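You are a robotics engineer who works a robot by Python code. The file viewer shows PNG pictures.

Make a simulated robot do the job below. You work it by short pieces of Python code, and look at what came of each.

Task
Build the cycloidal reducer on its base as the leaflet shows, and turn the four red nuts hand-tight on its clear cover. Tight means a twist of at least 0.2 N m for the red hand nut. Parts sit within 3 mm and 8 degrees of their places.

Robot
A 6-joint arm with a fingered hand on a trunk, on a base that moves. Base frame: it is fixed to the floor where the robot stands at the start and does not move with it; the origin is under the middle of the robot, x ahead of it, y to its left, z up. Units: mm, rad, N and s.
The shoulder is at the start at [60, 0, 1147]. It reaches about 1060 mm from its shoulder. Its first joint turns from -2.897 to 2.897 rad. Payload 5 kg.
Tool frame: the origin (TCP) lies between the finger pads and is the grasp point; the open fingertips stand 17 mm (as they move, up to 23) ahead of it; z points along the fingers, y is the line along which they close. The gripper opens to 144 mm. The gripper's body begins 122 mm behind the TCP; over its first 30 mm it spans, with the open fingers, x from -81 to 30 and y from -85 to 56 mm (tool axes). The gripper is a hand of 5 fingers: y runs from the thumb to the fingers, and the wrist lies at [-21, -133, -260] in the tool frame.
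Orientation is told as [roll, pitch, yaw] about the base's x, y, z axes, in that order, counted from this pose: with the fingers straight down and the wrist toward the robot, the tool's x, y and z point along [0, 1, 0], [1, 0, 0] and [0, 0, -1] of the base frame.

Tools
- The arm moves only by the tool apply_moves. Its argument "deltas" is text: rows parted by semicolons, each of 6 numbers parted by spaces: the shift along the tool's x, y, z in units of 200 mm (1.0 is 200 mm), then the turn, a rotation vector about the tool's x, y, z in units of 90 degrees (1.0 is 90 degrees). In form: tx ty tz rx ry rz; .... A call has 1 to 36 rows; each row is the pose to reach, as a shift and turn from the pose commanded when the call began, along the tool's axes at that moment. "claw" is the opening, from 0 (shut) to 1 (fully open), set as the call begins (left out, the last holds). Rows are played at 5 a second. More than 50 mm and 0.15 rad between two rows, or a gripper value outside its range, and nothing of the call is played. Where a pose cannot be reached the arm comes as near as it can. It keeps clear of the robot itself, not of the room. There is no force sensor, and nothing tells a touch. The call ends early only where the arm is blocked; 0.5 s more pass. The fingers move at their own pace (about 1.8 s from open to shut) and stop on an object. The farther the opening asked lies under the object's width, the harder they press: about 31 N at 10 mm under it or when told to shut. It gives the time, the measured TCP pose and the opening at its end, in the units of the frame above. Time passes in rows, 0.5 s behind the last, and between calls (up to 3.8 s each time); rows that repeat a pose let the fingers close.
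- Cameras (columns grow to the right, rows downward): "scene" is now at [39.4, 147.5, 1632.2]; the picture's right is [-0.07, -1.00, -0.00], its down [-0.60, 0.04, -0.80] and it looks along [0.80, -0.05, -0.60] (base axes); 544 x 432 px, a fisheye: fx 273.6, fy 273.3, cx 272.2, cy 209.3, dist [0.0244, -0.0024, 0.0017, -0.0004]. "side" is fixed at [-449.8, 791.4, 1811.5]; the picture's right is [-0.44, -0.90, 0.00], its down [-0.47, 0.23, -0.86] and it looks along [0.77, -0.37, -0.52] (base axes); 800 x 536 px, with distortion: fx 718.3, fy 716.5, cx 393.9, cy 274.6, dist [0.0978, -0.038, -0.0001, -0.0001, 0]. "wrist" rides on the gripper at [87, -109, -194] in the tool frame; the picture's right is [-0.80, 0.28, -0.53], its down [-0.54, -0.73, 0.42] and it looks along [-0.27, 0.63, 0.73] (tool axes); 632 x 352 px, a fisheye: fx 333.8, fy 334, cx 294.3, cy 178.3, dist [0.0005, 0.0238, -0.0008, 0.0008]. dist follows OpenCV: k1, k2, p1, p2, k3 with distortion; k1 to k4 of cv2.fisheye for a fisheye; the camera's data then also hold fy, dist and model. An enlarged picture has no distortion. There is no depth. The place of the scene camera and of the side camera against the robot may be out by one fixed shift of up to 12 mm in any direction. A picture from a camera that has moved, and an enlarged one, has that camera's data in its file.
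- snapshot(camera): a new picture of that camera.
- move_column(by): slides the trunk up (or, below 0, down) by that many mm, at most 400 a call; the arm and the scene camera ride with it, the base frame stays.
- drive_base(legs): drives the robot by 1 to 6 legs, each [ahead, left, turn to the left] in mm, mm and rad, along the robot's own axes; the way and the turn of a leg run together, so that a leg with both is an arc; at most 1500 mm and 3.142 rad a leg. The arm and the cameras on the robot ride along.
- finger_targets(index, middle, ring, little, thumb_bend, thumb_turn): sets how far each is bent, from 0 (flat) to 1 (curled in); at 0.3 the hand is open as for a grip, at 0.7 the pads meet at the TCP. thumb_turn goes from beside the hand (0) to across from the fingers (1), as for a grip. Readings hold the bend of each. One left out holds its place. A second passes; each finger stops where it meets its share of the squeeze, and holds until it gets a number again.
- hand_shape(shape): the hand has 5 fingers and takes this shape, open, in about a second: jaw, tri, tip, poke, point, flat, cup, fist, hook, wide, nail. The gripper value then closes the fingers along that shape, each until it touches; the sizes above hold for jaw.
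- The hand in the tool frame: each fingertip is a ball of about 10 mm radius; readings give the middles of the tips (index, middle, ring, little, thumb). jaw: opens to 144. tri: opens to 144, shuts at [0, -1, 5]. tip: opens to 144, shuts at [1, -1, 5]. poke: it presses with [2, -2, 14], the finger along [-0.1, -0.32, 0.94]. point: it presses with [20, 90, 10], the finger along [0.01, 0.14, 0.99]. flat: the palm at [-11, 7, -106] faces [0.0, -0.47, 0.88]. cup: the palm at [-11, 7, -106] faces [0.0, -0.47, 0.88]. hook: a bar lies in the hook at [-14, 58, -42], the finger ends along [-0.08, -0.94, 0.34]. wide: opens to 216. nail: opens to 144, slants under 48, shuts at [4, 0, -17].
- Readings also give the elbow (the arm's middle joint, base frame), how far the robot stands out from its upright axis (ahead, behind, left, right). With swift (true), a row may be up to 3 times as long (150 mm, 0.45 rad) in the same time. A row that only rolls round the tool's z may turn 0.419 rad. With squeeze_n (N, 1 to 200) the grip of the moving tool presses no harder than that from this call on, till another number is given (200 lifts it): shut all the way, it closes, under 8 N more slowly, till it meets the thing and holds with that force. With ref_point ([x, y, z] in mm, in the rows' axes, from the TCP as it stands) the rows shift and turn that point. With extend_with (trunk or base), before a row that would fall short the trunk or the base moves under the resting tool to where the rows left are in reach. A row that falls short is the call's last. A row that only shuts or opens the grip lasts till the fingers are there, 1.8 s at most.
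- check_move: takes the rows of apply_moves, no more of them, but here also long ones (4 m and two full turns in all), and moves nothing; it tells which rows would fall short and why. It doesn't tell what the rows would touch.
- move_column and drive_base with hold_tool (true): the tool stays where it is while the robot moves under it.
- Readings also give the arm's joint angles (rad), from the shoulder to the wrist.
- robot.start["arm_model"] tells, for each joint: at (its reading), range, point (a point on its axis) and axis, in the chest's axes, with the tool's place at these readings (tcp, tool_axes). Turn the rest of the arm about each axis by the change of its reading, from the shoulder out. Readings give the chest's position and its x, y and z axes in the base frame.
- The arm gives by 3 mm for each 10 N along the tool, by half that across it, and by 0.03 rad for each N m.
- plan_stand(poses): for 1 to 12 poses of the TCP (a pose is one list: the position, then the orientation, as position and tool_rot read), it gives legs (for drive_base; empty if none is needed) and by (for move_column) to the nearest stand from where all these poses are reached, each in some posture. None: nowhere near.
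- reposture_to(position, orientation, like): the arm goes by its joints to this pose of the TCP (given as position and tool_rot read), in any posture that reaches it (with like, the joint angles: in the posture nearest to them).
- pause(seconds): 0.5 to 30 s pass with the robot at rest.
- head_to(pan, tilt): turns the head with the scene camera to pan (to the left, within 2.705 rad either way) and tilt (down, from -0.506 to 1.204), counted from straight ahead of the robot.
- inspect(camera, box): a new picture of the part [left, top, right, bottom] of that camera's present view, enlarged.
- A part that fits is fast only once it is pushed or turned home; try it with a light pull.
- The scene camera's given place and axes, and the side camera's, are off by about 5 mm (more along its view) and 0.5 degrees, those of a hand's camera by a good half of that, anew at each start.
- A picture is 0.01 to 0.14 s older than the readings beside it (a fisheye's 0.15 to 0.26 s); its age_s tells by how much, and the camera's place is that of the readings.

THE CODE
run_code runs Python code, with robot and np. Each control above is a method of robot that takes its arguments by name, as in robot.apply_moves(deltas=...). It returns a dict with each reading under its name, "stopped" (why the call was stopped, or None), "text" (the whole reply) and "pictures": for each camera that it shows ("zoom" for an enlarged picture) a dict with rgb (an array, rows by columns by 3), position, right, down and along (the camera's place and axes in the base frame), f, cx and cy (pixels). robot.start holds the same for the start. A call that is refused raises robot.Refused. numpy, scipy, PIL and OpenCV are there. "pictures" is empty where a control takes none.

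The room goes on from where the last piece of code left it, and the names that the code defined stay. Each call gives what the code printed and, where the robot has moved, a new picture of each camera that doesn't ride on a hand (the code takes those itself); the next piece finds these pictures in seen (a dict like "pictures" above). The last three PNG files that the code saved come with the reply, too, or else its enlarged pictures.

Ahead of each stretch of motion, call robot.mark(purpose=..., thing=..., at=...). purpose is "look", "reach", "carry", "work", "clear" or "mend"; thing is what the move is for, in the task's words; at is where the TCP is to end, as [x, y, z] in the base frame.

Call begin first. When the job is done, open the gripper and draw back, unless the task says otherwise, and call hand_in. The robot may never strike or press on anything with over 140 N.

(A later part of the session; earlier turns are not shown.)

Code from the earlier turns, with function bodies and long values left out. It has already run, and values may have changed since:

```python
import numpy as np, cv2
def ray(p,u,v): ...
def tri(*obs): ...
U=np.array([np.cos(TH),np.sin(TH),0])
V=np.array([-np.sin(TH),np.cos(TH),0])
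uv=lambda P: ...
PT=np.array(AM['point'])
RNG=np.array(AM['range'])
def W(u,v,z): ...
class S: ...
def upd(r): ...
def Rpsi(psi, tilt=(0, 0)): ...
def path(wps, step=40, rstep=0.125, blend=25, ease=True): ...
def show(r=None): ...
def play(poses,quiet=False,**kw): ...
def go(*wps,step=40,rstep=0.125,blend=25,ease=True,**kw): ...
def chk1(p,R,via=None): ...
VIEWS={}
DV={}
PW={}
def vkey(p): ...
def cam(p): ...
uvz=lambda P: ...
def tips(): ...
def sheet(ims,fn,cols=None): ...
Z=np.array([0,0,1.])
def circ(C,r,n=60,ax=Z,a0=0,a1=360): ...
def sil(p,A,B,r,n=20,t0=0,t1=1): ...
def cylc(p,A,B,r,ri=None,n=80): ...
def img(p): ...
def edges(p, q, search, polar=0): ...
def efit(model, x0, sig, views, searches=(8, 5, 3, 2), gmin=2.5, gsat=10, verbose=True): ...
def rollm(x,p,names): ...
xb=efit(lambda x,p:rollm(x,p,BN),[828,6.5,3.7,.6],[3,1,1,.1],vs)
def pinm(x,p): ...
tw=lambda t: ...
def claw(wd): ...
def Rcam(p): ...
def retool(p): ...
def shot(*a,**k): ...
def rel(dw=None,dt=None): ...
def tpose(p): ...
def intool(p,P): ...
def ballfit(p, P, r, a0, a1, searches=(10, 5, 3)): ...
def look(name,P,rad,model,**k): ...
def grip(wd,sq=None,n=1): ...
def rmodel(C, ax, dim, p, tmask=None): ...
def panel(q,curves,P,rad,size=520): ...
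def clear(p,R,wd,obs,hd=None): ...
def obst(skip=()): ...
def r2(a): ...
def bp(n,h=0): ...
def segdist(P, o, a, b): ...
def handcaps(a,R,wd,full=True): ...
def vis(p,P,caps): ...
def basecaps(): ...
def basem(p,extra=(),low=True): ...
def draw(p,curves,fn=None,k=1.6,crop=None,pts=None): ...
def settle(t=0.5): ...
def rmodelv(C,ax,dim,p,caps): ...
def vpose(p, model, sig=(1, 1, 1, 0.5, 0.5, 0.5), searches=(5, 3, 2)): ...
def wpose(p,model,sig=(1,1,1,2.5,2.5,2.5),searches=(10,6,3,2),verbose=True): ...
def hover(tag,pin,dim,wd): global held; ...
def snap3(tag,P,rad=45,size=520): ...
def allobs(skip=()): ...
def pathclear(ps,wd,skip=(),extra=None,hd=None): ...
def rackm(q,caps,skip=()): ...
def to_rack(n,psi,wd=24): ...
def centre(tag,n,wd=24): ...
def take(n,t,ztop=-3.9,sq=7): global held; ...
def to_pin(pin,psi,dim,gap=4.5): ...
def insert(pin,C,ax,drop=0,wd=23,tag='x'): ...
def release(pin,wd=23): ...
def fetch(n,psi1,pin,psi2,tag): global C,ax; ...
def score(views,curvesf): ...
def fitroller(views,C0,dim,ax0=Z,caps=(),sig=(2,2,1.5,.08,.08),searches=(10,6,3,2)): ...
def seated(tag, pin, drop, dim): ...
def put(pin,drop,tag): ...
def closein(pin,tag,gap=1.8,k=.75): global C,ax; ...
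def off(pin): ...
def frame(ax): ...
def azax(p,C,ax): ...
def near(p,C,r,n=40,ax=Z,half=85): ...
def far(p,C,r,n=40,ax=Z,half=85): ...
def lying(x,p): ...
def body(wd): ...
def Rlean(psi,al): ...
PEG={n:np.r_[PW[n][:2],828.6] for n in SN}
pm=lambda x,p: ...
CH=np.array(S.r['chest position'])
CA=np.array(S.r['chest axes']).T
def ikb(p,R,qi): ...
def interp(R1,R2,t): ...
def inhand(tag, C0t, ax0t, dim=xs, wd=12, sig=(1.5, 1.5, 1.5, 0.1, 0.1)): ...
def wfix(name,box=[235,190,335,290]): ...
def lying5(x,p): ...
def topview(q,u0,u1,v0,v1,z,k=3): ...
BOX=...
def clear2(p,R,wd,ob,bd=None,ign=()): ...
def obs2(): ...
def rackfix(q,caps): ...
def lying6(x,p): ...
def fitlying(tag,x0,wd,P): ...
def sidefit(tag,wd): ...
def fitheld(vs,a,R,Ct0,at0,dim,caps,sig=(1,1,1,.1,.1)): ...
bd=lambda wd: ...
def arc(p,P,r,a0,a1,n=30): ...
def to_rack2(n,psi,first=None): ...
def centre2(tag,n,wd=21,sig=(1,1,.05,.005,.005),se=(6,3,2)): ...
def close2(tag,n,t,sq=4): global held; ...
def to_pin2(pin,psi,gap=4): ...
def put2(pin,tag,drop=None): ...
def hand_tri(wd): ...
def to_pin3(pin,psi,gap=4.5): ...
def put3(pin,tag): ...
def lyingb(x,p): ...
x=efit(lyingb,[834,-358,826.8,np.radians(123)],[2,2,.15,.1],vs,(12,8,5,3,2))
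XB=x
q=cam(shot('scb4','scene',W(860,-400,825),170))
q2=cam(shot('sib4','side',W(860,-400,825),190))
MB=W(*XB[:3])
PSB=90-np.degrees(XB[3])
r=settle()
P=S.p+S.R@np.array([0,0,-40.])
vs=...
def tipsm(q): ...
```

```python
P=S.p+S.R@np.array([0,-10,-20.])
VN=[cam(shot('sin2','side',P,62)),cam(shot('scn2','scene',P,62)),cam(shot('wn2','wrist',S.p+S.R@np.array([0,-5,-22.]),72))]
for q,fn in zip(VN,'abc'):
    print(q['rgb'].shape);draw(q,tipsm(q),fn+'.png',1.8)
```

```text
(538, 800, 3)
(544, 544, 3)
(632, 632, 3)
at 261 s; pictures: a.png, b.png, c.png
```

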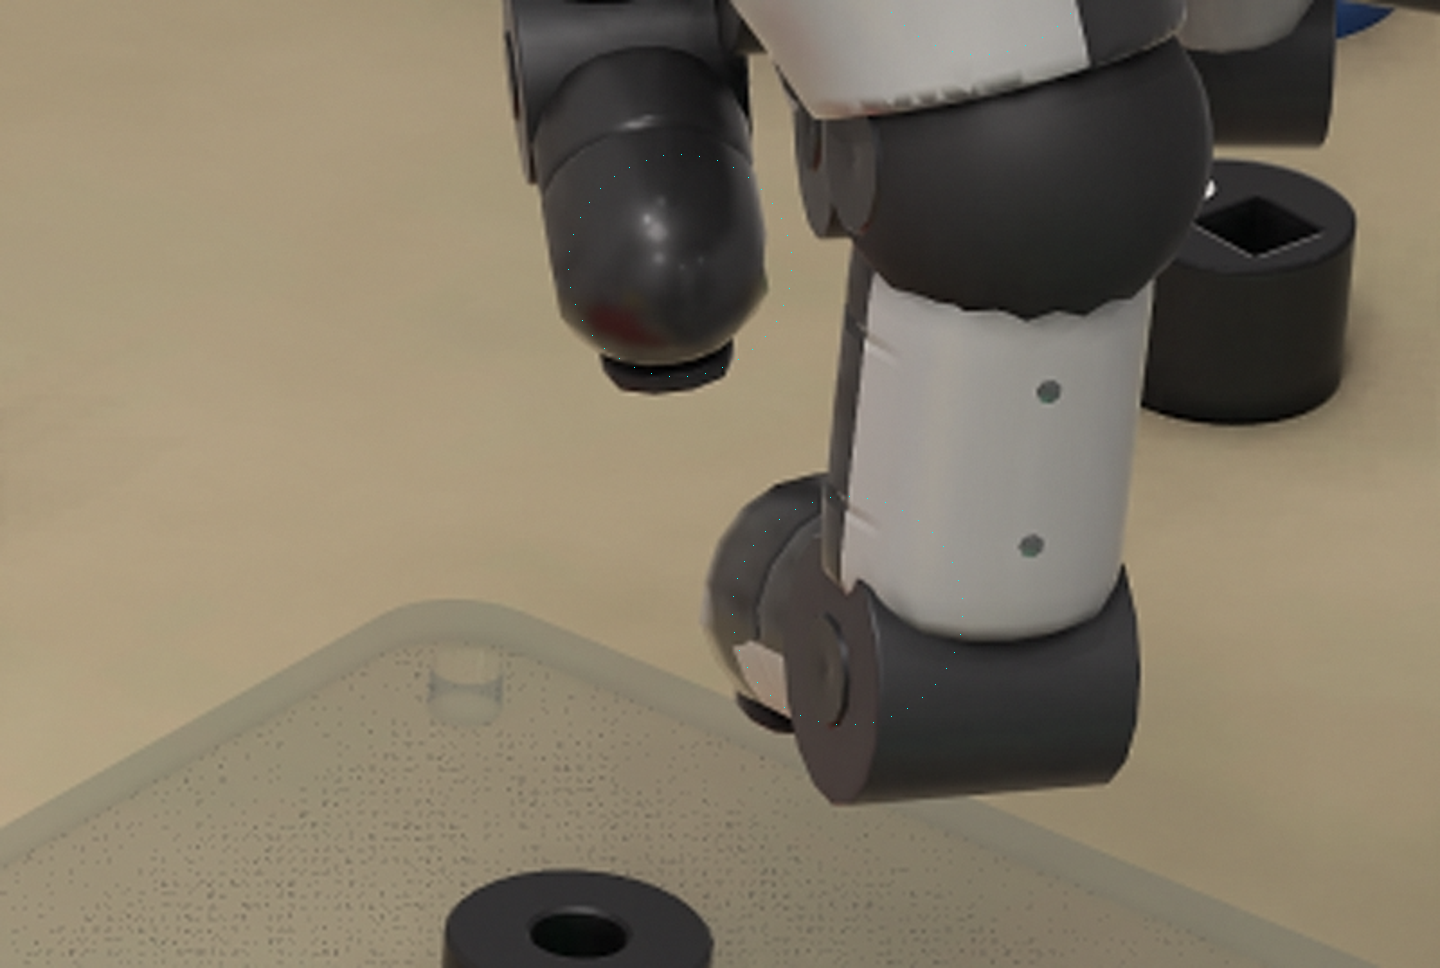

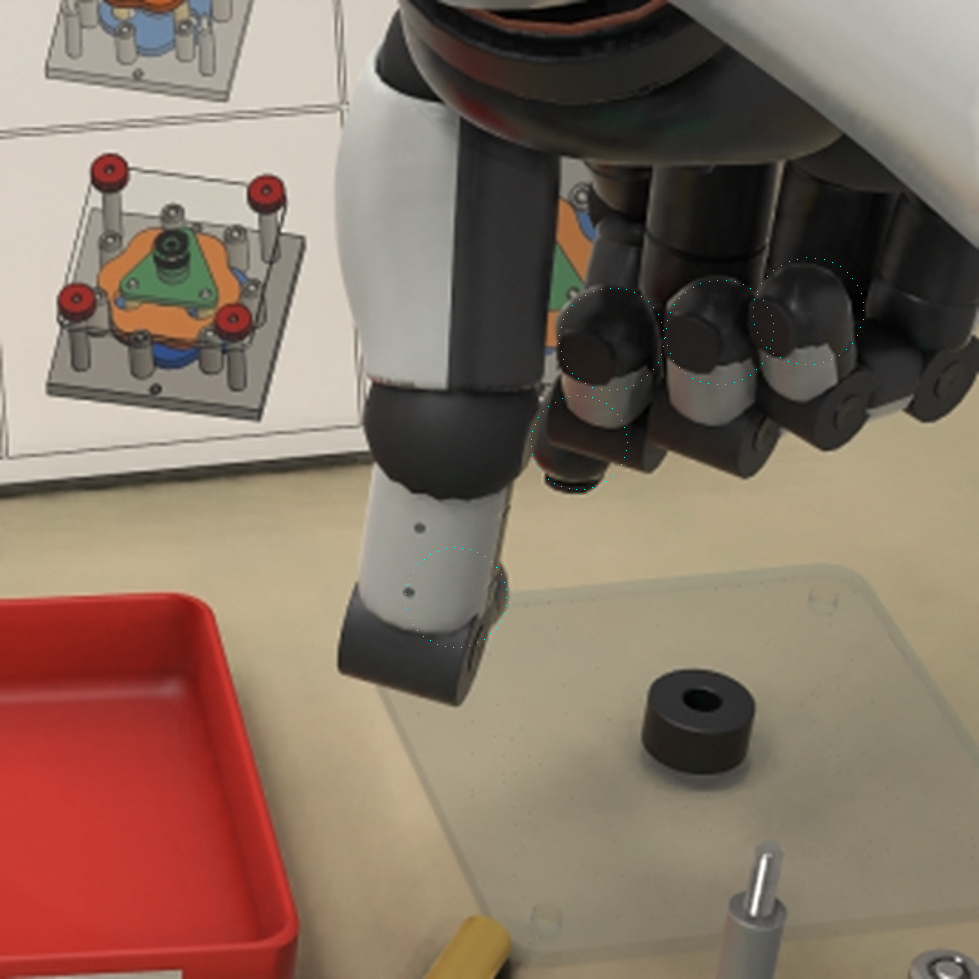

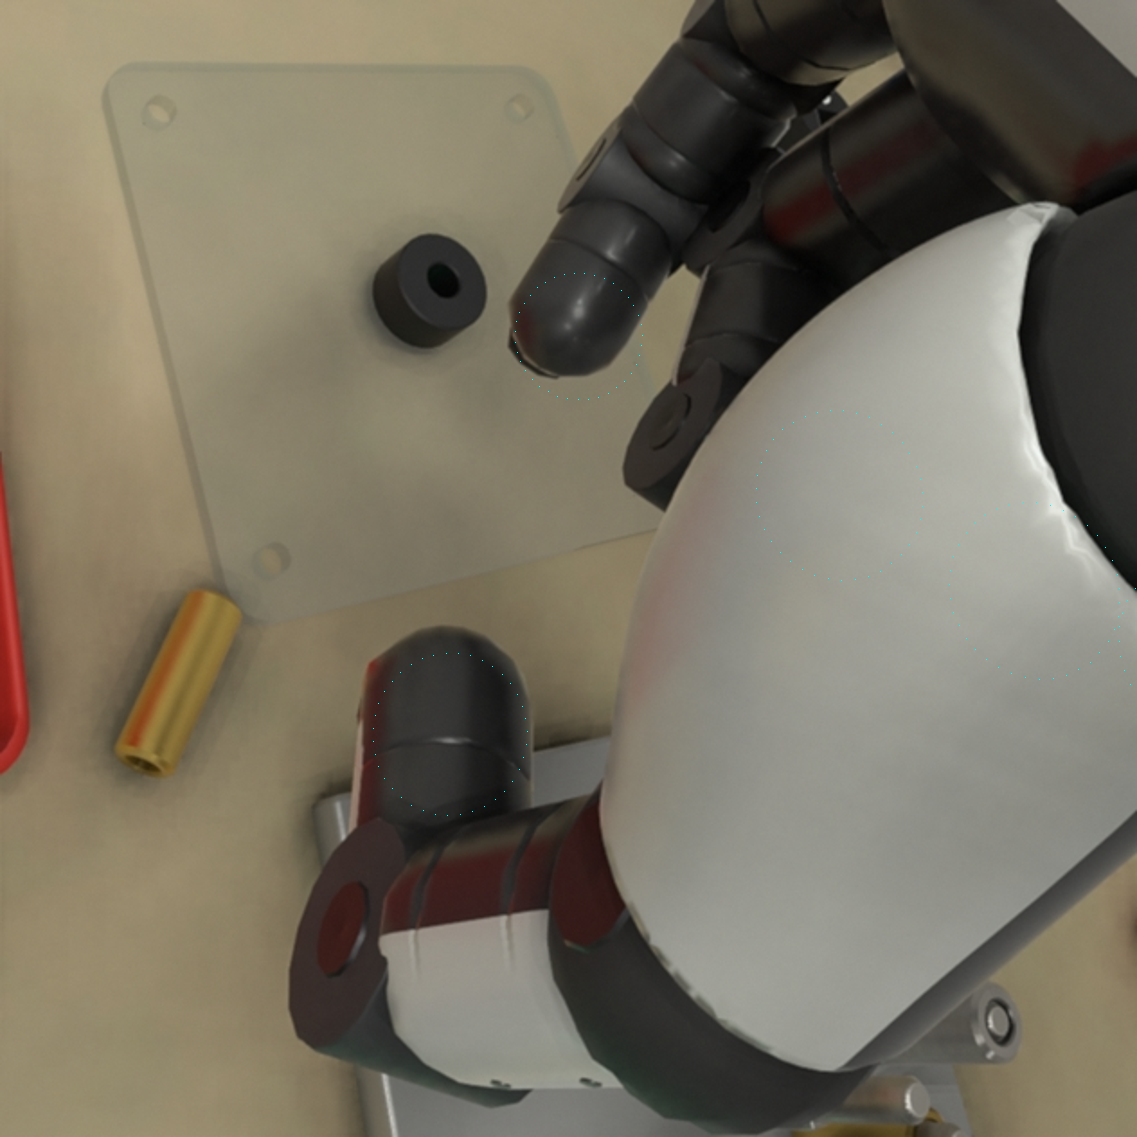

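```python
def T3(*o):
    X,e=tri(*[(VN[i],(u/1.8,v/1.8)) for i,u,v in o]);return (VN[2]['tR'].T@(X-VN[2]['tp'])).round(1),e
print('thumb IP +x',T3((0,828,668),(2,343,928)))
print('dot1',T3((0,1048,391),(1,419,527),(2,591,1082)))
print('dot2',T3((0,1031,545),(1,409,592),(2,500,1084)))
print('index nail',T3((0,668,385),(1,572,487),(2,530,368)))
print('index DIP +x',T3((0,513,75),(2,591,160)))
print('index ball',T3((0,660,255),(2,574,315)))
print('thumb MCP ball',T3((0,1030,150),(1,450,415),(2,720,960)))
def ony(i,u,v,ax,val):
    o,d=ray(VN[i],u/1.8,v/1.8);o=VN[2]['tR'].T@(o-VN[2]['tp']);d=VN[2]['tR'].T@d;return (o+d*(val-o[ax])/d[ax]).round(1)
print('thumb nail corner',[ony(0,742,708,0,x) for x in (6,8,10)],[ony(0,785,730,0,x) for x in (4,6,8)])
print('index nail corners',[ony(0,606,370,1,y) for y in (26,30)],[ony(0,730,362,1,y) for y in (26,30)],[ony(0,655,393,1,y) for y in (22,26,30)])
print('mid DIP',[ony(2,671,418,0,x) for x in (-2,-4,-6)])
print('mid DIP-x',ony(1,655,437,0,-24),'ring',ony(1,765,440,0,-46),'little DIP',ony(1,848,410,0,-66),'little PIP',ony(1,950,380,0,-71))
print('thumb IP -x',[ony(1,478,655,0,x) for x in (-8,-10)])
print([ (VN[2]['tR'].T@np.array(q['along'])).round(2) for q in VN])
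print(robot.start['text'][:200])
```

```text
thumb IP +x (array([  9.3, -64.5, -26.9]), [0.4, 0.4])
dot1 (array([ -5.3, -74.7, -58.6]), [0.2, 0.1, 0.2])
dot2 (array([ -4.9, -75.1, -43.9]), [0.2, 0.2, 0.3])
index nail (array([-0.4, 30.6, -3.6]), [0.2, 0.9, 0.8])
index DIP +x (array([  9.4,  59.1, -21. ]), [0.4, 0.4])
index ball (array([  0.4,  35.4, -14.3]), [0.3, 0.3])
thumb MCP ball (array([ -4.5, -64.7, -76.6]), [0.4, 1.1, 1.1])
thumb nail corner [array([  6. , -26.7,  -2.1]), array([  8. , -34.1,  -6.3]), array([ 10. , -41.5, -10.6])] [array([  4. , -34.2,  -3.9]), array([  6. , -41.5,  -8.1]), array([  8. , -48.9, -12.3])]
index nail corners [array([ 6.9, 26. , -8. ]), array([ 5.8, 30. , -5.9])] [array([-4.5, 26. , -8.2]), array([-5.6, 30. , -6. ])] [array([ 3.2, 22. , -7.6]), array([ 2.2, 26. , -5.4]), array([ 1.1, 30. , -3.2])]
mid DIP [array([ -2. ,   4.2, -46.9]), array([ -4. ,   6.7, -43.5]), array([ -6. ,   9.3, -40.1])]
mid DIP-x [-24.    5.6 -39.4] ring [-46.    5.  -46.5] little DIP [-66.  -19.  -73.6] little PIP [-71.   44.2 -47.1]
thumb IP -x [array([ -8. , -38.7,  -6.9]), array([-10. , -44.8, -11.6])]
[array([-0.1 ,  0.85,  0.52]), array([0.42, 0.68, 0.6 ]), array([-0.27,  0.63,  0.73])]
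time_s: 0.0
position: [365.6, -517.7, 1118.6]
tool_rot: [0.001, -0.001, 0.0]
width: 143.8
shape: jaw
bend: [0.3, 0.3, 0.3, 0.3, 0.3, 0.97]
fingertips: [[9.2, 82.0, 4.7], [-16.0, 81.6, 5.5], [-39.1, 83
at 261 s; pictures: none, as the robot has not moved
```

```python
def hand_nail(wd):
    h=wd/2;k=(wd-44)/2
    iB=(.5,h+13,-15);iD=(.5,h+37,-22);iP=(4,52+.4*k,-56);tB=(1,-h-12,-16.6);tI=(-1,-h-42.5,-27);tM=(-4.5,-64.7-.5*k,-76.6)
    return [(iB,iD,9.8),(iD,iP,10.8),(iP,(10,48,-98),12),(tB,tI,11.5),(tI,tM,13.5),
      ((-15,47,-42),(-13,5,-44),11),((-13,5,-44),(-13,-5,-67),10.5),((-38,46,-45),(-36,3,-50),11),((-36,3,-50),(-35,-9.5,-77.5),10.5),((-60,44,-48),(-55,4,-60),11),((-55,4,-60),(-51,-11,-88),10.5),
      ((-15,47,-42),(-15,50,-95),12),((-38,46,-45),(-38,48,-95),12),((-60,44,-48),(-62,42,-105),12)]
hand=hand_nail
q=cam(shot('wn3','wrist',S.p+S.R@np.array([0,0,-40.]),120))
def capsm(q,a,R,wd):
    o=[]
    for A,B,r in hand(wd):
        A=a+R@np.array(A,float);B=a+R@np.array(B,float);o+=sil(q,A,B,r,14,0,1)+[circ(X,r,24,(X-q['position'])/np.linalg.norm(X-q['position'])) for X in (A,B)]
    return o
P=S.p+S.R@np.array([-10,0,-50.])
vs=[cam(shot('sin3','side',P,130)),cam(shot('scn3','scene',P,100))]
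sheet([panel(v_,capsm(v_,S.p,S.R,44),P,88,700) for v_ in vs],'a.png')
print('shoulder',uvz(CH+CA@PT[1]),RNG)
qn=S.r['joint angles']
for n in ('S5','S4'):
  for psi,al in((0,-90),(0,-80),(10,-90),(-4,-85)):
    R=Rlean(psi,al);p=PEG[n]+Z*38;qq=np.array(qn)
    for t in np.linspace(0,1,12): qq,e=ikb(S.cp+(p-S.cp)*t,interp(S.cR,R,t),qq)
    print(n,psi,al,qq.round(2),round(e,1),'x down?',(R@[1,0,0]).round(2),chk1(p,R))
```

```text
shoulder [ 230.32 -319.79  907.76] [[-2.86  2.86]
 [-1.47  2.06]
 [ 0.    0.  ]
 [ 0.03  2.57]
 [-2.86  2.86]
 [-2.86  2.86]
 [-3.    3.  ]]
S5 0 -90 [-0.64  0.35  0.    2.28 -2.19  1.91  0.45] 0.0 x down? [-0.  0. -1.] every row is in reach
S5 0 -80 [-0.63  0.22  0.    2.3  -2.04  1.74  0.52] 0.0 x down? [-0.05  0.17 -0.98] every row is in reach
S5 10 -90 [-0.66  0.25  0.    2.44 -2.28  1.81  0.56] 0.0 x down? [-0.  0. -1.] every row is in reach
S5 -4 -85 [-0.63  0.32  0.    2.23 -2.08  1.87  0.44] 0.0 x down? [-0.02  0.09 -1.  ] every row is in reach
S4 0 -90 [-0.72  0.39  0.    2.21 -2.15  1.97  0.39] 0.0 x down? [-0.  0. -1.] every row is in reach
S4 0 -80 [-0.71  0.28  0.    2.22 -2.01  1.8   0.47] 0.0 x down? [-0.05  0.17 -0.98] every row is in reach
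S4 10 -90 [-0.74  0.3   0.    2.36 -2.23  1.86  0.5 ] 0.0 x down? [-0.  0. -1.] every row is in reach
S4 -4 -85 [-0.7   0.37  0.    2.15 -2.05  1.93  0.39] 0.0 x down? [-0.02  0.09 -1.  ] every row is in reach
at 261 s; pictures: scene, side, a.png
```

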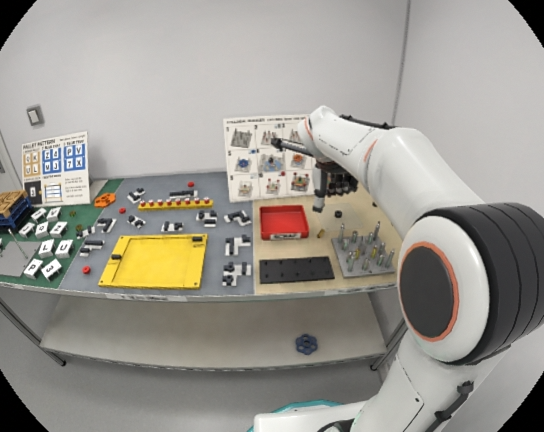

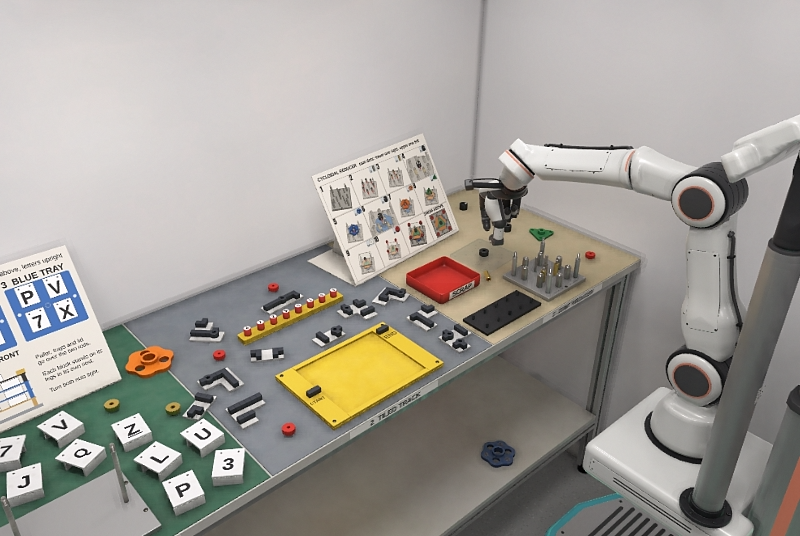

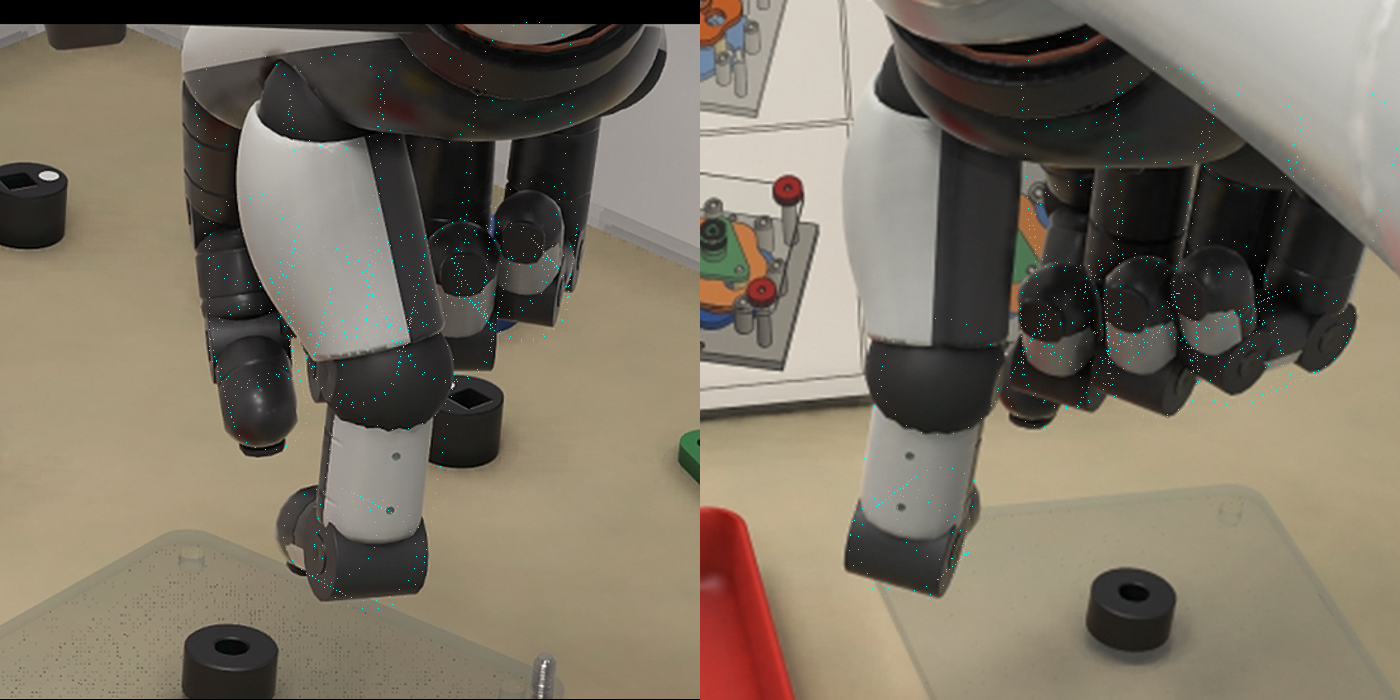

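```python
pw=shot('wc2','wrist',W(880,-400,825),95);qw=cam(pw)
qs=cam(shot('sic2','side',W(900,-420,825),125));qc=cam(shot('scc2','scene',W(915,-435,825),100))
def rsq(C,yaw,h,rc,z,n=24):
    o=[]
    for k in range(4):
        R_=r2(yaw+k*np.pi/2);t=np.linspace(-(h-rc),h-rc,n)
        pts=np.c_[np.full(n,h),t]@R_.T+C;o.append(np.array([W(a,b,z) for a,b in pts]))
        an=np.linspace(0.15,np.pi/2-.15,7);pts=(np.c_[h-rc+rc*np.cos(an),h-rc+rc*np.sin(an)])@R_.T+C;o.append(np.array([W(a,b,z) for a,b in pts]))
    return o
def coverm(x,p):
    C=x[:2];o=rsq(C,x[2],x[3],x[4],820.5)+rsq(C,x[2],x[3],x[4],x[5])
    for k in range(4):
        c=r2(x[2]+k*np.pi/2)@[56,56]+C;o+=[circ(W(*c,x[5]),x[6],16),circ(W(*c,820.5),x[6],16)]
    K=W(*C,x[7]);o+=[circ(K,x[8],40),circ(K,x[9],24),near(p,W(*C,x[5]),x[8],24)]
    return o
xc=efit(coverm,[917,-435.5,np.radians(4.5),68,8,825,3.6,839,13,4.5],[1,1,.02,1,1,1,.3,1,.5,.3],[qs,qc],(6,4,3,2),gmin=1,gsat=5);print(xc,np.degrees(xc[2]));XC=xc
hc=handcaps(S.p,S.R,44)
wpose(pw,lambda q:[(c,vis(q,c,hc)) for c in coverm(xc,q)]+lyingb(XB,q),searches=(14,8,5,3,2));qw=cam(pw);print(DV[vkey(pw)])
sheet([draw(v_,coverm(xc,v_)+lyingb(XB,v_),None,900/v_['rgb'].shape[1]) for v_ in (qs,qc)],'a.png');draw(qw,coverm(xc,qw)+lyingb(XB,qw),'b.png',1.7)
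```

```text
sic2 med 0.41 inl 342/464; scc2 med 0.29 inl 330/464
[ 919.21 -435.81    0.09   68.82    9.91  825.83    3.65  839.19   12.71    4.38] 5.277465727648055
wc2 med 0.49 inl 308/624
[-0.64 -0.98 -1.01  0.02  1.76 -0.56]
at 261 s; pictures: a.png, b.png
```

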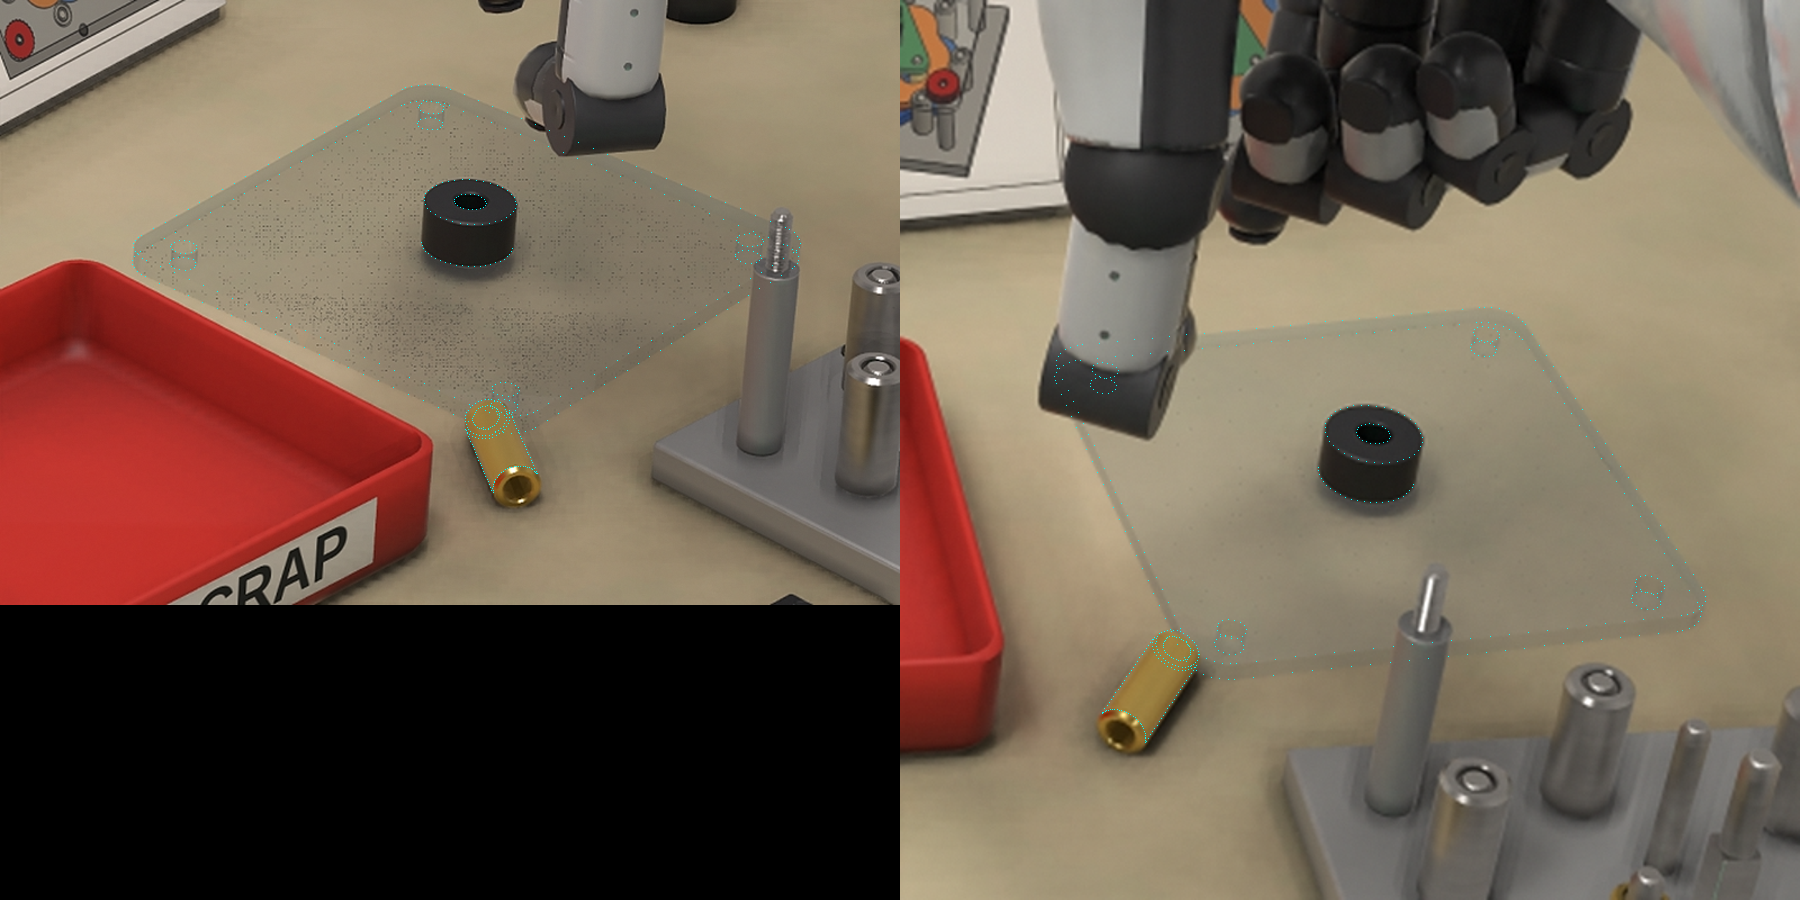

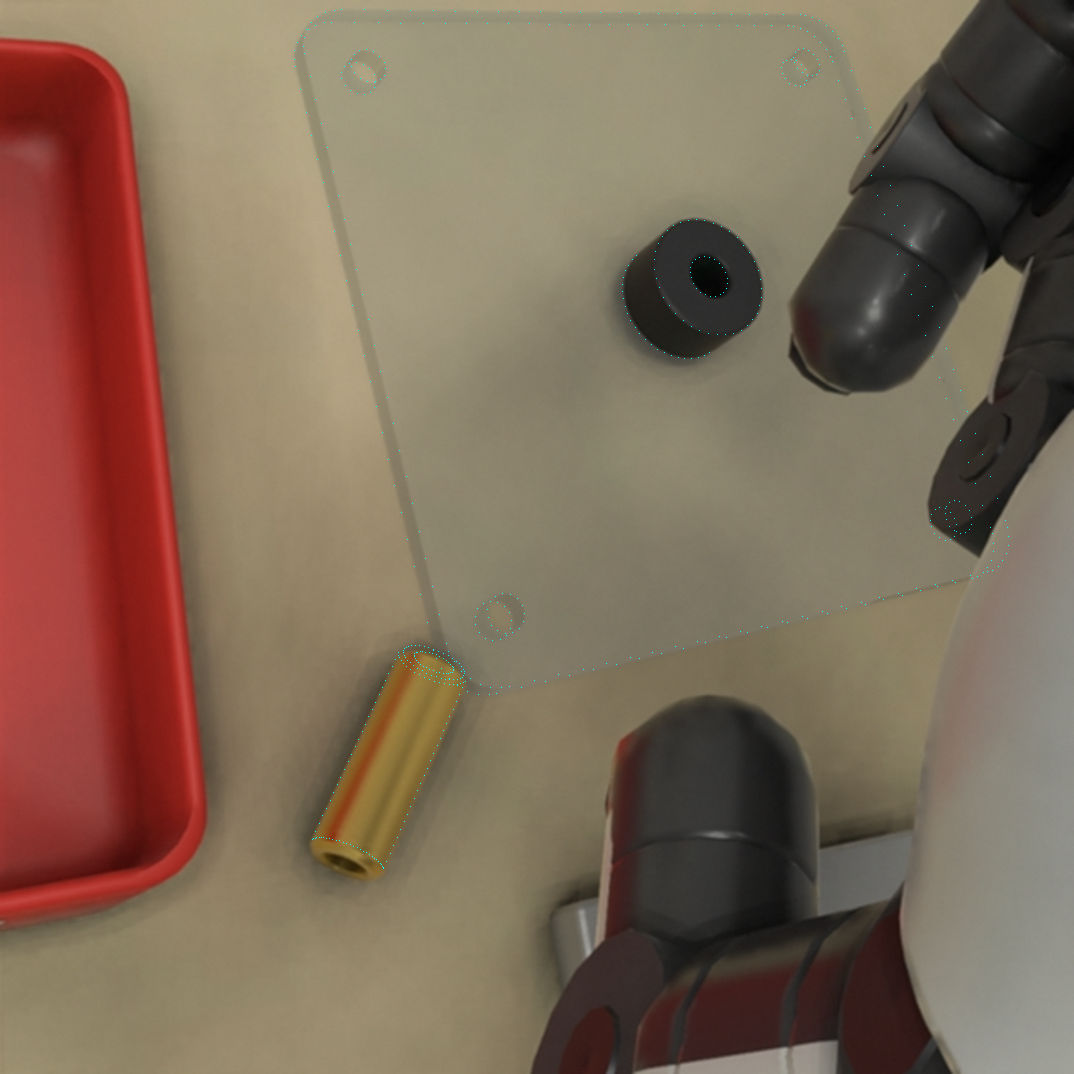

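```python
def lyingf(x,p):
    ax=-(V*np.cos(x[3])+U*np.sin(x[3]));M=W(x[0],x[1],x[2]);return rmodel(M+18*ax,ax,xb,p)
XB=efit(lyingf,XB,[1,1,.1,.05],[cam(VIEWS['sib3']),cam(VIEWS['scb3']),qw],(6,4,3,2));print(XB[:3],np.degrees(XB[3]))
MB=W(*XB[:3]);AB=V*np.cos(XB[3])+U*np.sin(XB[3])
BOX['cover']=(846,990,-505,-372,825.6)
NC=np.array([1.0,0.3,0])   # middle between the nails, tool x,y
ob=allobs();ob['knob']=(W(*XC[:2],0),13,839.3)
for psi in (10,14,16,18,20):
    R=Rpsi(psi);p=MB+3*AB-R@NC-R[:,1]*1.5;p[2]=817
    hb=[(a,b,r) for a,b,r in hand(26)]
    dm=[round(float(np.min(np.linalg.norm((p+R@np.array(hb[i][0]))[None,:2]-(MB+AB*np.linspace(-18,18,37)[:,None])[:,:2],axis=1))),1) for i in (0,3)]
    print(psi,clear2(p,R,26,ob),dm)
R=Rpsi(16);PG=MB+3*AB-R@NC-R[:,1]*1.5;PG[2]=817
ps=path([(np.r_[PG[:2],885],R),(np.r_[PG[:2],835],R)],step=18,blend=8)
print(min(clear2(p_,R_,44,ob) for p_,R_ in ps),min(clear2(p_,R_,26,ob) for p_,R_ in ps))
```

```text
sib3 med 0.73 inl 126/174; scb3 med 0.53 inl 137/174; wc2 med 0.45 inl 134/174
[ 835.48 -358.98  826.46] 124.7353196988207
10 (np.float64(3.8), 'baseplate', 4) [16.9, 18.9]
14 (np.float64(1.0), 'baseplate', 4) [17.9, 20.1]
16 (np.float64(-0.1), 'baseplate', 4) [18.4, 20.7]
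18 (np.float64(-1.1), 'baseplate', 4) [19.0, 21.3]
20 (np.float64(-1.9), 'baseplate', 4) [19.5, 21.9]
(np.float64(6.3), 'BL', 4) (np.float64(5.6), 'BL', 4)
at 261 s; pictures: none, as the robot has not moved
```

```python
R=Rpsi(15);PG=MB+2.5*AB-R@NC-R[:,1]*1.0;PG[2]=817
robot.mark(purpose='mend',thing='fallen brass bush',at=PG.tolist())
go((np.r_[PG[:2],888],R),(np.r_[PG[:2],836],R),step=18,blend=8,claw=claw(26));r=settle();show();print(r['fingertips'],r['bend'])
hc=handcaps(S.p,S.R,26)
p=look('wn4',W(860,-375,830),70,lambda q:[(c,vis(q,c,hc)) for c in coverm(XC,q)+lyingf(XB,q)])
print('bush in tool',intool(p,MB))
VN=[cam(shot('sin4','side',MB+Z*10,62)),cam(shot('scn4','scene',MB+Z*10,55)),cam(shot('wn4z','wrist',MB+Z*14,42))]
for q,fn in zip(VN,'abc'): draw(q,tipsm(q)+lyingf(XB,q),fn+'.png',1.5)
```

```text
t 263.9 uvz [ 835.58 -364.43  834.8 ] psi 15.18 rp [0.17 0.  ] err [-0.21 -2.89 -1.2 ] w 26.8 stop None q [0.204, 0.194, 0.0, 1.847, 0.358, 0.661, -1.005] chest [249.8, -265.4, 906.0]
t 264.4 uvz [ 835.48 -364.41  834.9 ] psi 15.18 rp [0.17 0.  ] err [-0.31 -2.89 -1.1 ] w 26.8 stop None q [0.204, 0.194, 0.0, 1.847, 0.358, 0.661, -1.005] chest [249.8, -265.4, 906.0]
[[3.5, 24.1, -16.0], [-13.1, -5.9, -67.0], [-35.2, -9.7, -78.9], [-52.2, -12.1, -88.2], [3.0, -24.0, -18.3]] [0.72, 0.93, 0.95, 0.96, 0.48, 1.0]
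wn4 med 0.67 inl 119/394
true [ 835.17 -363.5   835.67] true-cmd [-1.37 -1.8  -0.33  1.84 -2.92  1.4 ] read-cmd [-1.05 -2.7  -1.1 ] camread-cmd [-1.19 -2.61 -0.46]
bush in tool [4.29 1.45 9.21]
at 264 s; pictures: scene, side, a.png, b.png, c.png
```

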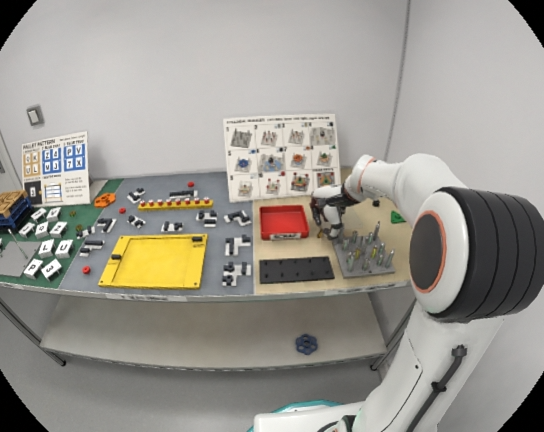

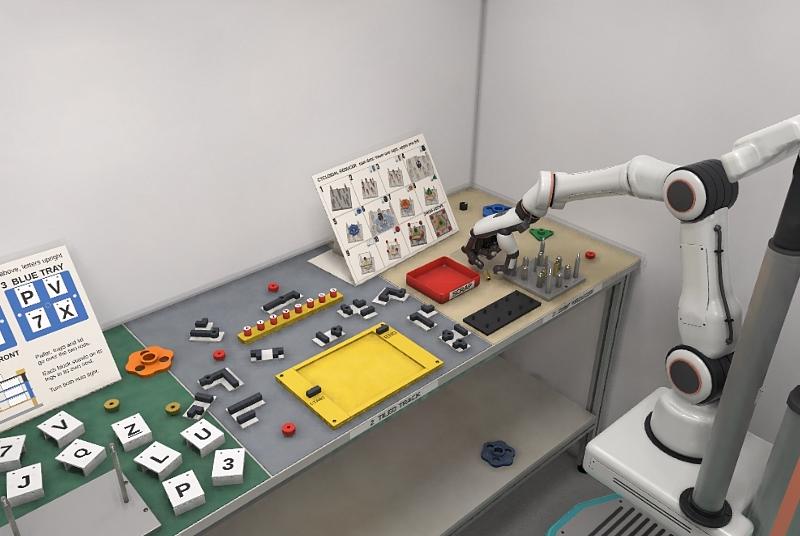

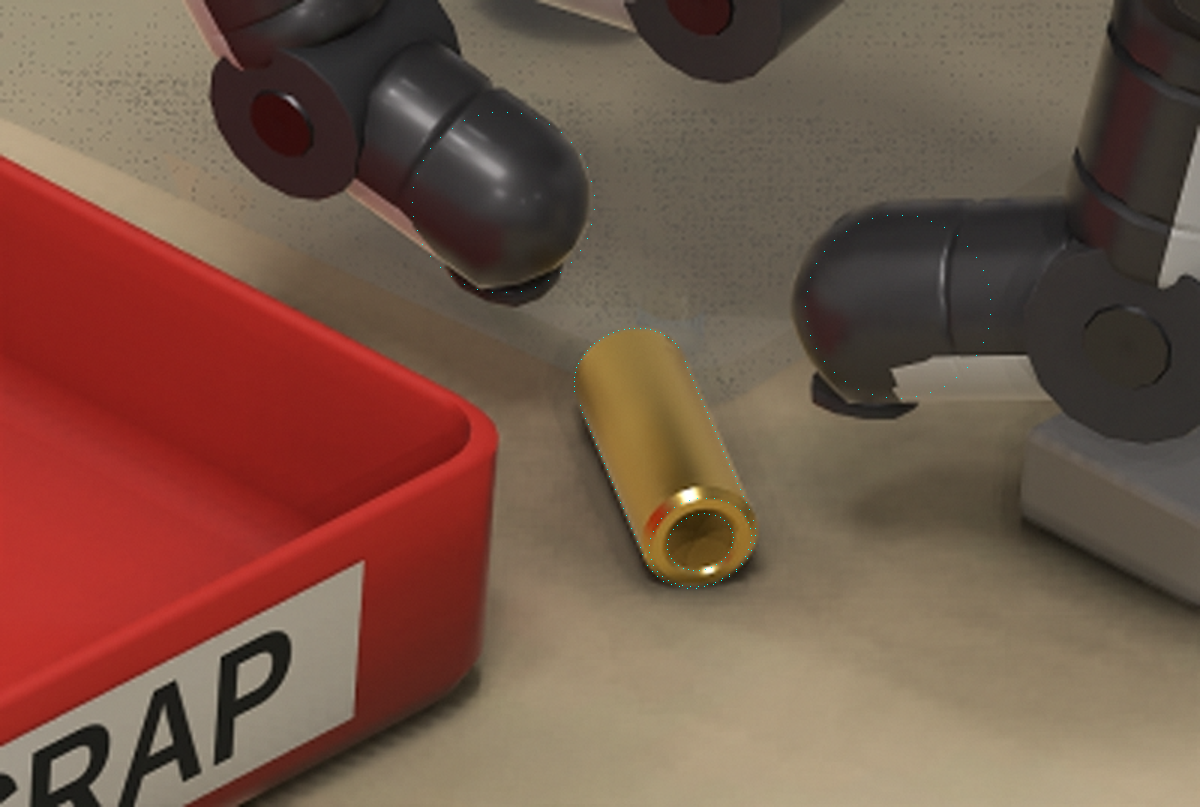

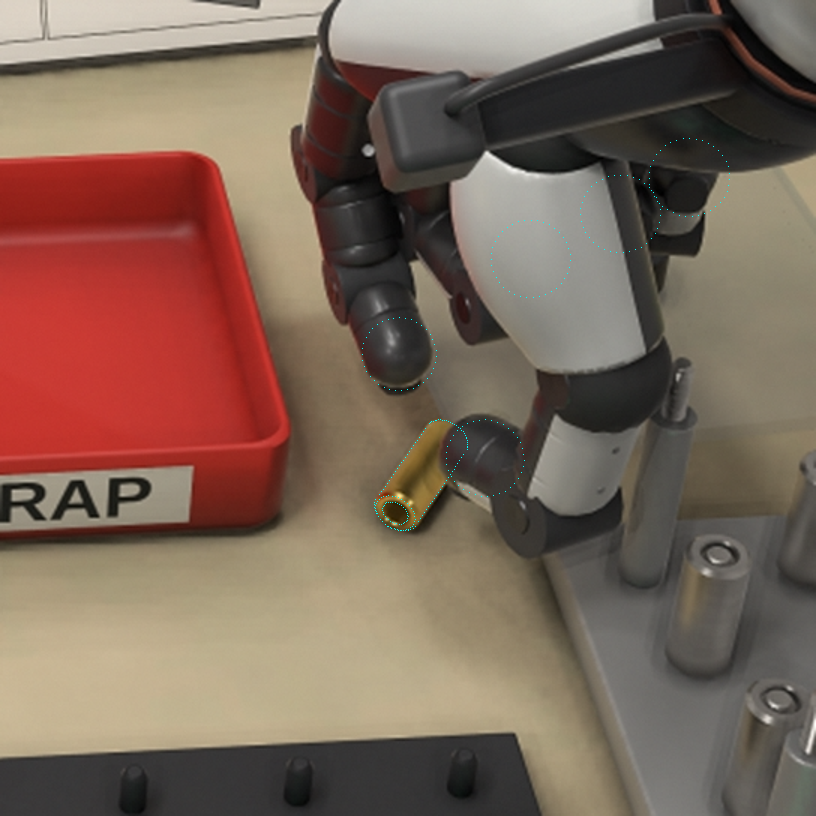

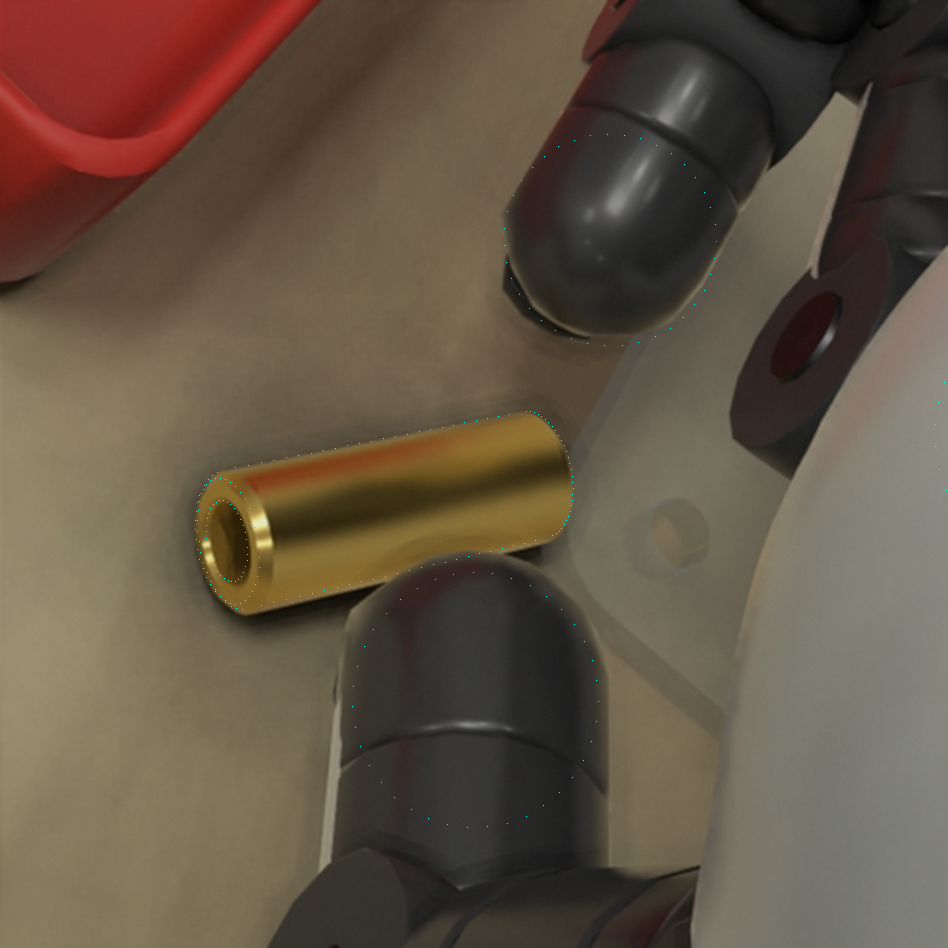

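```python
a_,R_=tpose(p)
def T3(*o,k=1.5):
    X,e=tri(*[(VN[i],(u/k,v/k)) for i,u,v in o]);return (R_.T@(X-a_)).round(1),uvz(X).round(1),e
print('thumb IP +x',T3((0,1127,347),(1,520,517)))
print('index DIP +x',T3((0,282,124),(1,336,291)))
print('mid DIP +x',T3((0,700,8),(1,463,305),(2,806,336)))
print('index nail front',T3((0,535,298),(1,399,391),(2,548,330)))
def ony(i,u,v,ax,val,k=1.5):
    o,d=ray(VN[i],u/k,v/k);o=R_.T@(o-a_);d=R_.T@d;return (o+d*(val-o[ax])/d[ax]).round(1)
print('thumb nail',ony(0,813,395,0,3),ony(0,850,415,0,8),ony(0,885,418,0,8.5),ony(0,915,408,0,8))
print('index nail',ony(0,558,280,0,0),ony(0,520,305,0,6),ony(0,480,298,0,9),ony(0,450,272,0,9))
print(uv(R_[:,0]),uv(R_[:,1]))
```

```text
thumb IP +x (array([  9.4, -54.5, -26.2]), array([ 780. , -368.7,  861.7]), [0.3, 0.3])
index DIP +x (array([ 10.8,  47.9, -21.5]), array([ 878.5, -340.6,  857.3]), [0.0, 0.0])
mid DIP +x (array([ -3.7,   5.7, -43.9]), array([ 841.5, -365.6,  879.6]), [0.8, 0.8, 0.0])
index nail front (array([ 1.9, 19.8, -4.4]), array([ 853.8, -356.5,  840.2]), [0.4, 1.5, 1.5])
thumb nail [  3.  -15.2  -3.9] [  8.  -22.1  -6.2] [  8.5 -26.5  -7.5] [  8.  -29.7  -9.7]
index nail [-0. 18. -6.] [ 6.  19.5 -5.2] [ 9.  23.  -6.4] [ 9.  26.9 -8.5]
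[-0.26  0.97] [0.97 0.26]
at 264 s; pictures: none, as the robot has not moved
```

```python
R=Rpsi(10);tg=MB-R@np.array([3.,0.3,0]);tg[2]=815.8
corr=S.cp-a_
t=tg+corr;print(uvz(t),uvz(S.cp))
play(path([(np.r_[t[:2],829],R),(t,R)],step=6,rstep=.05,blend=2));r=settle();show();print(r['fingertips'])
hc=handcaps(S.p,S.R,26)
p=look('wn5',W(860,-375,826),70,lambda q:[(c,vis(q,c,hc)) for c in coverm(XC,q)+lyingf(XB,q)])
print('bush in tool',intool(p,MB))
VN=[cam(shot('sin5','side',MB+Z*5,62)),cam(shot('scn5','scene',MB+Z*5,55)),cam(shot('wn5z','wrist',MB+Z*6,42))]
sheet([panel(q,lyingf(XB,q),MB+Z*5,40,620) for q in VN],'a.png')
```

```text
[ 837.07 -360.19  816.13] [ 836.53 -361.7   836.  ]
t 265.8 uvz [ 835.3  -361.66  817.2 ] psi 10.08 rp [0.29 0.11] err [-1.32 -1.89  1.07] w 26.8 stop None q [0.18, 0.201, 0.0, 1.887, 0.326, 0.56, -0.848] chest [249.8, -265.4, 906.0]
t 266.3 uvz [ 835.1  -361.61  817.1 ] psi 10.08 rp [0.29 0.11] err [-1.52 -1.89  0.97] w 26.8 stop None q [0.18, 0.199, 0.0, 1.888, 0.326, 0.56, -0.848] chest [249.8, -265.4, 906.0]
[[3.5, 24.1, -16.0], [-13.1, -5.9, -67.0], [-35.2, -9.7, -78.9], [-52.2, -12.1, -88.2], [3.0, -24.0, -18.3]]
wn5 med 0.92 inl 108/378
true [ 835.5  -361.46  816.96] true-cmd [-1.57 -1.28  0.82  3.6  -1.51 -0.32] read-cmd [-1.97 -1.43  0.97] camread-cmd [-0.99 -1.84  1.12]
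bush in tool [ 2.48  0.44 -9.5 ]
at 266 s; pictures: scene, side, a.png
```

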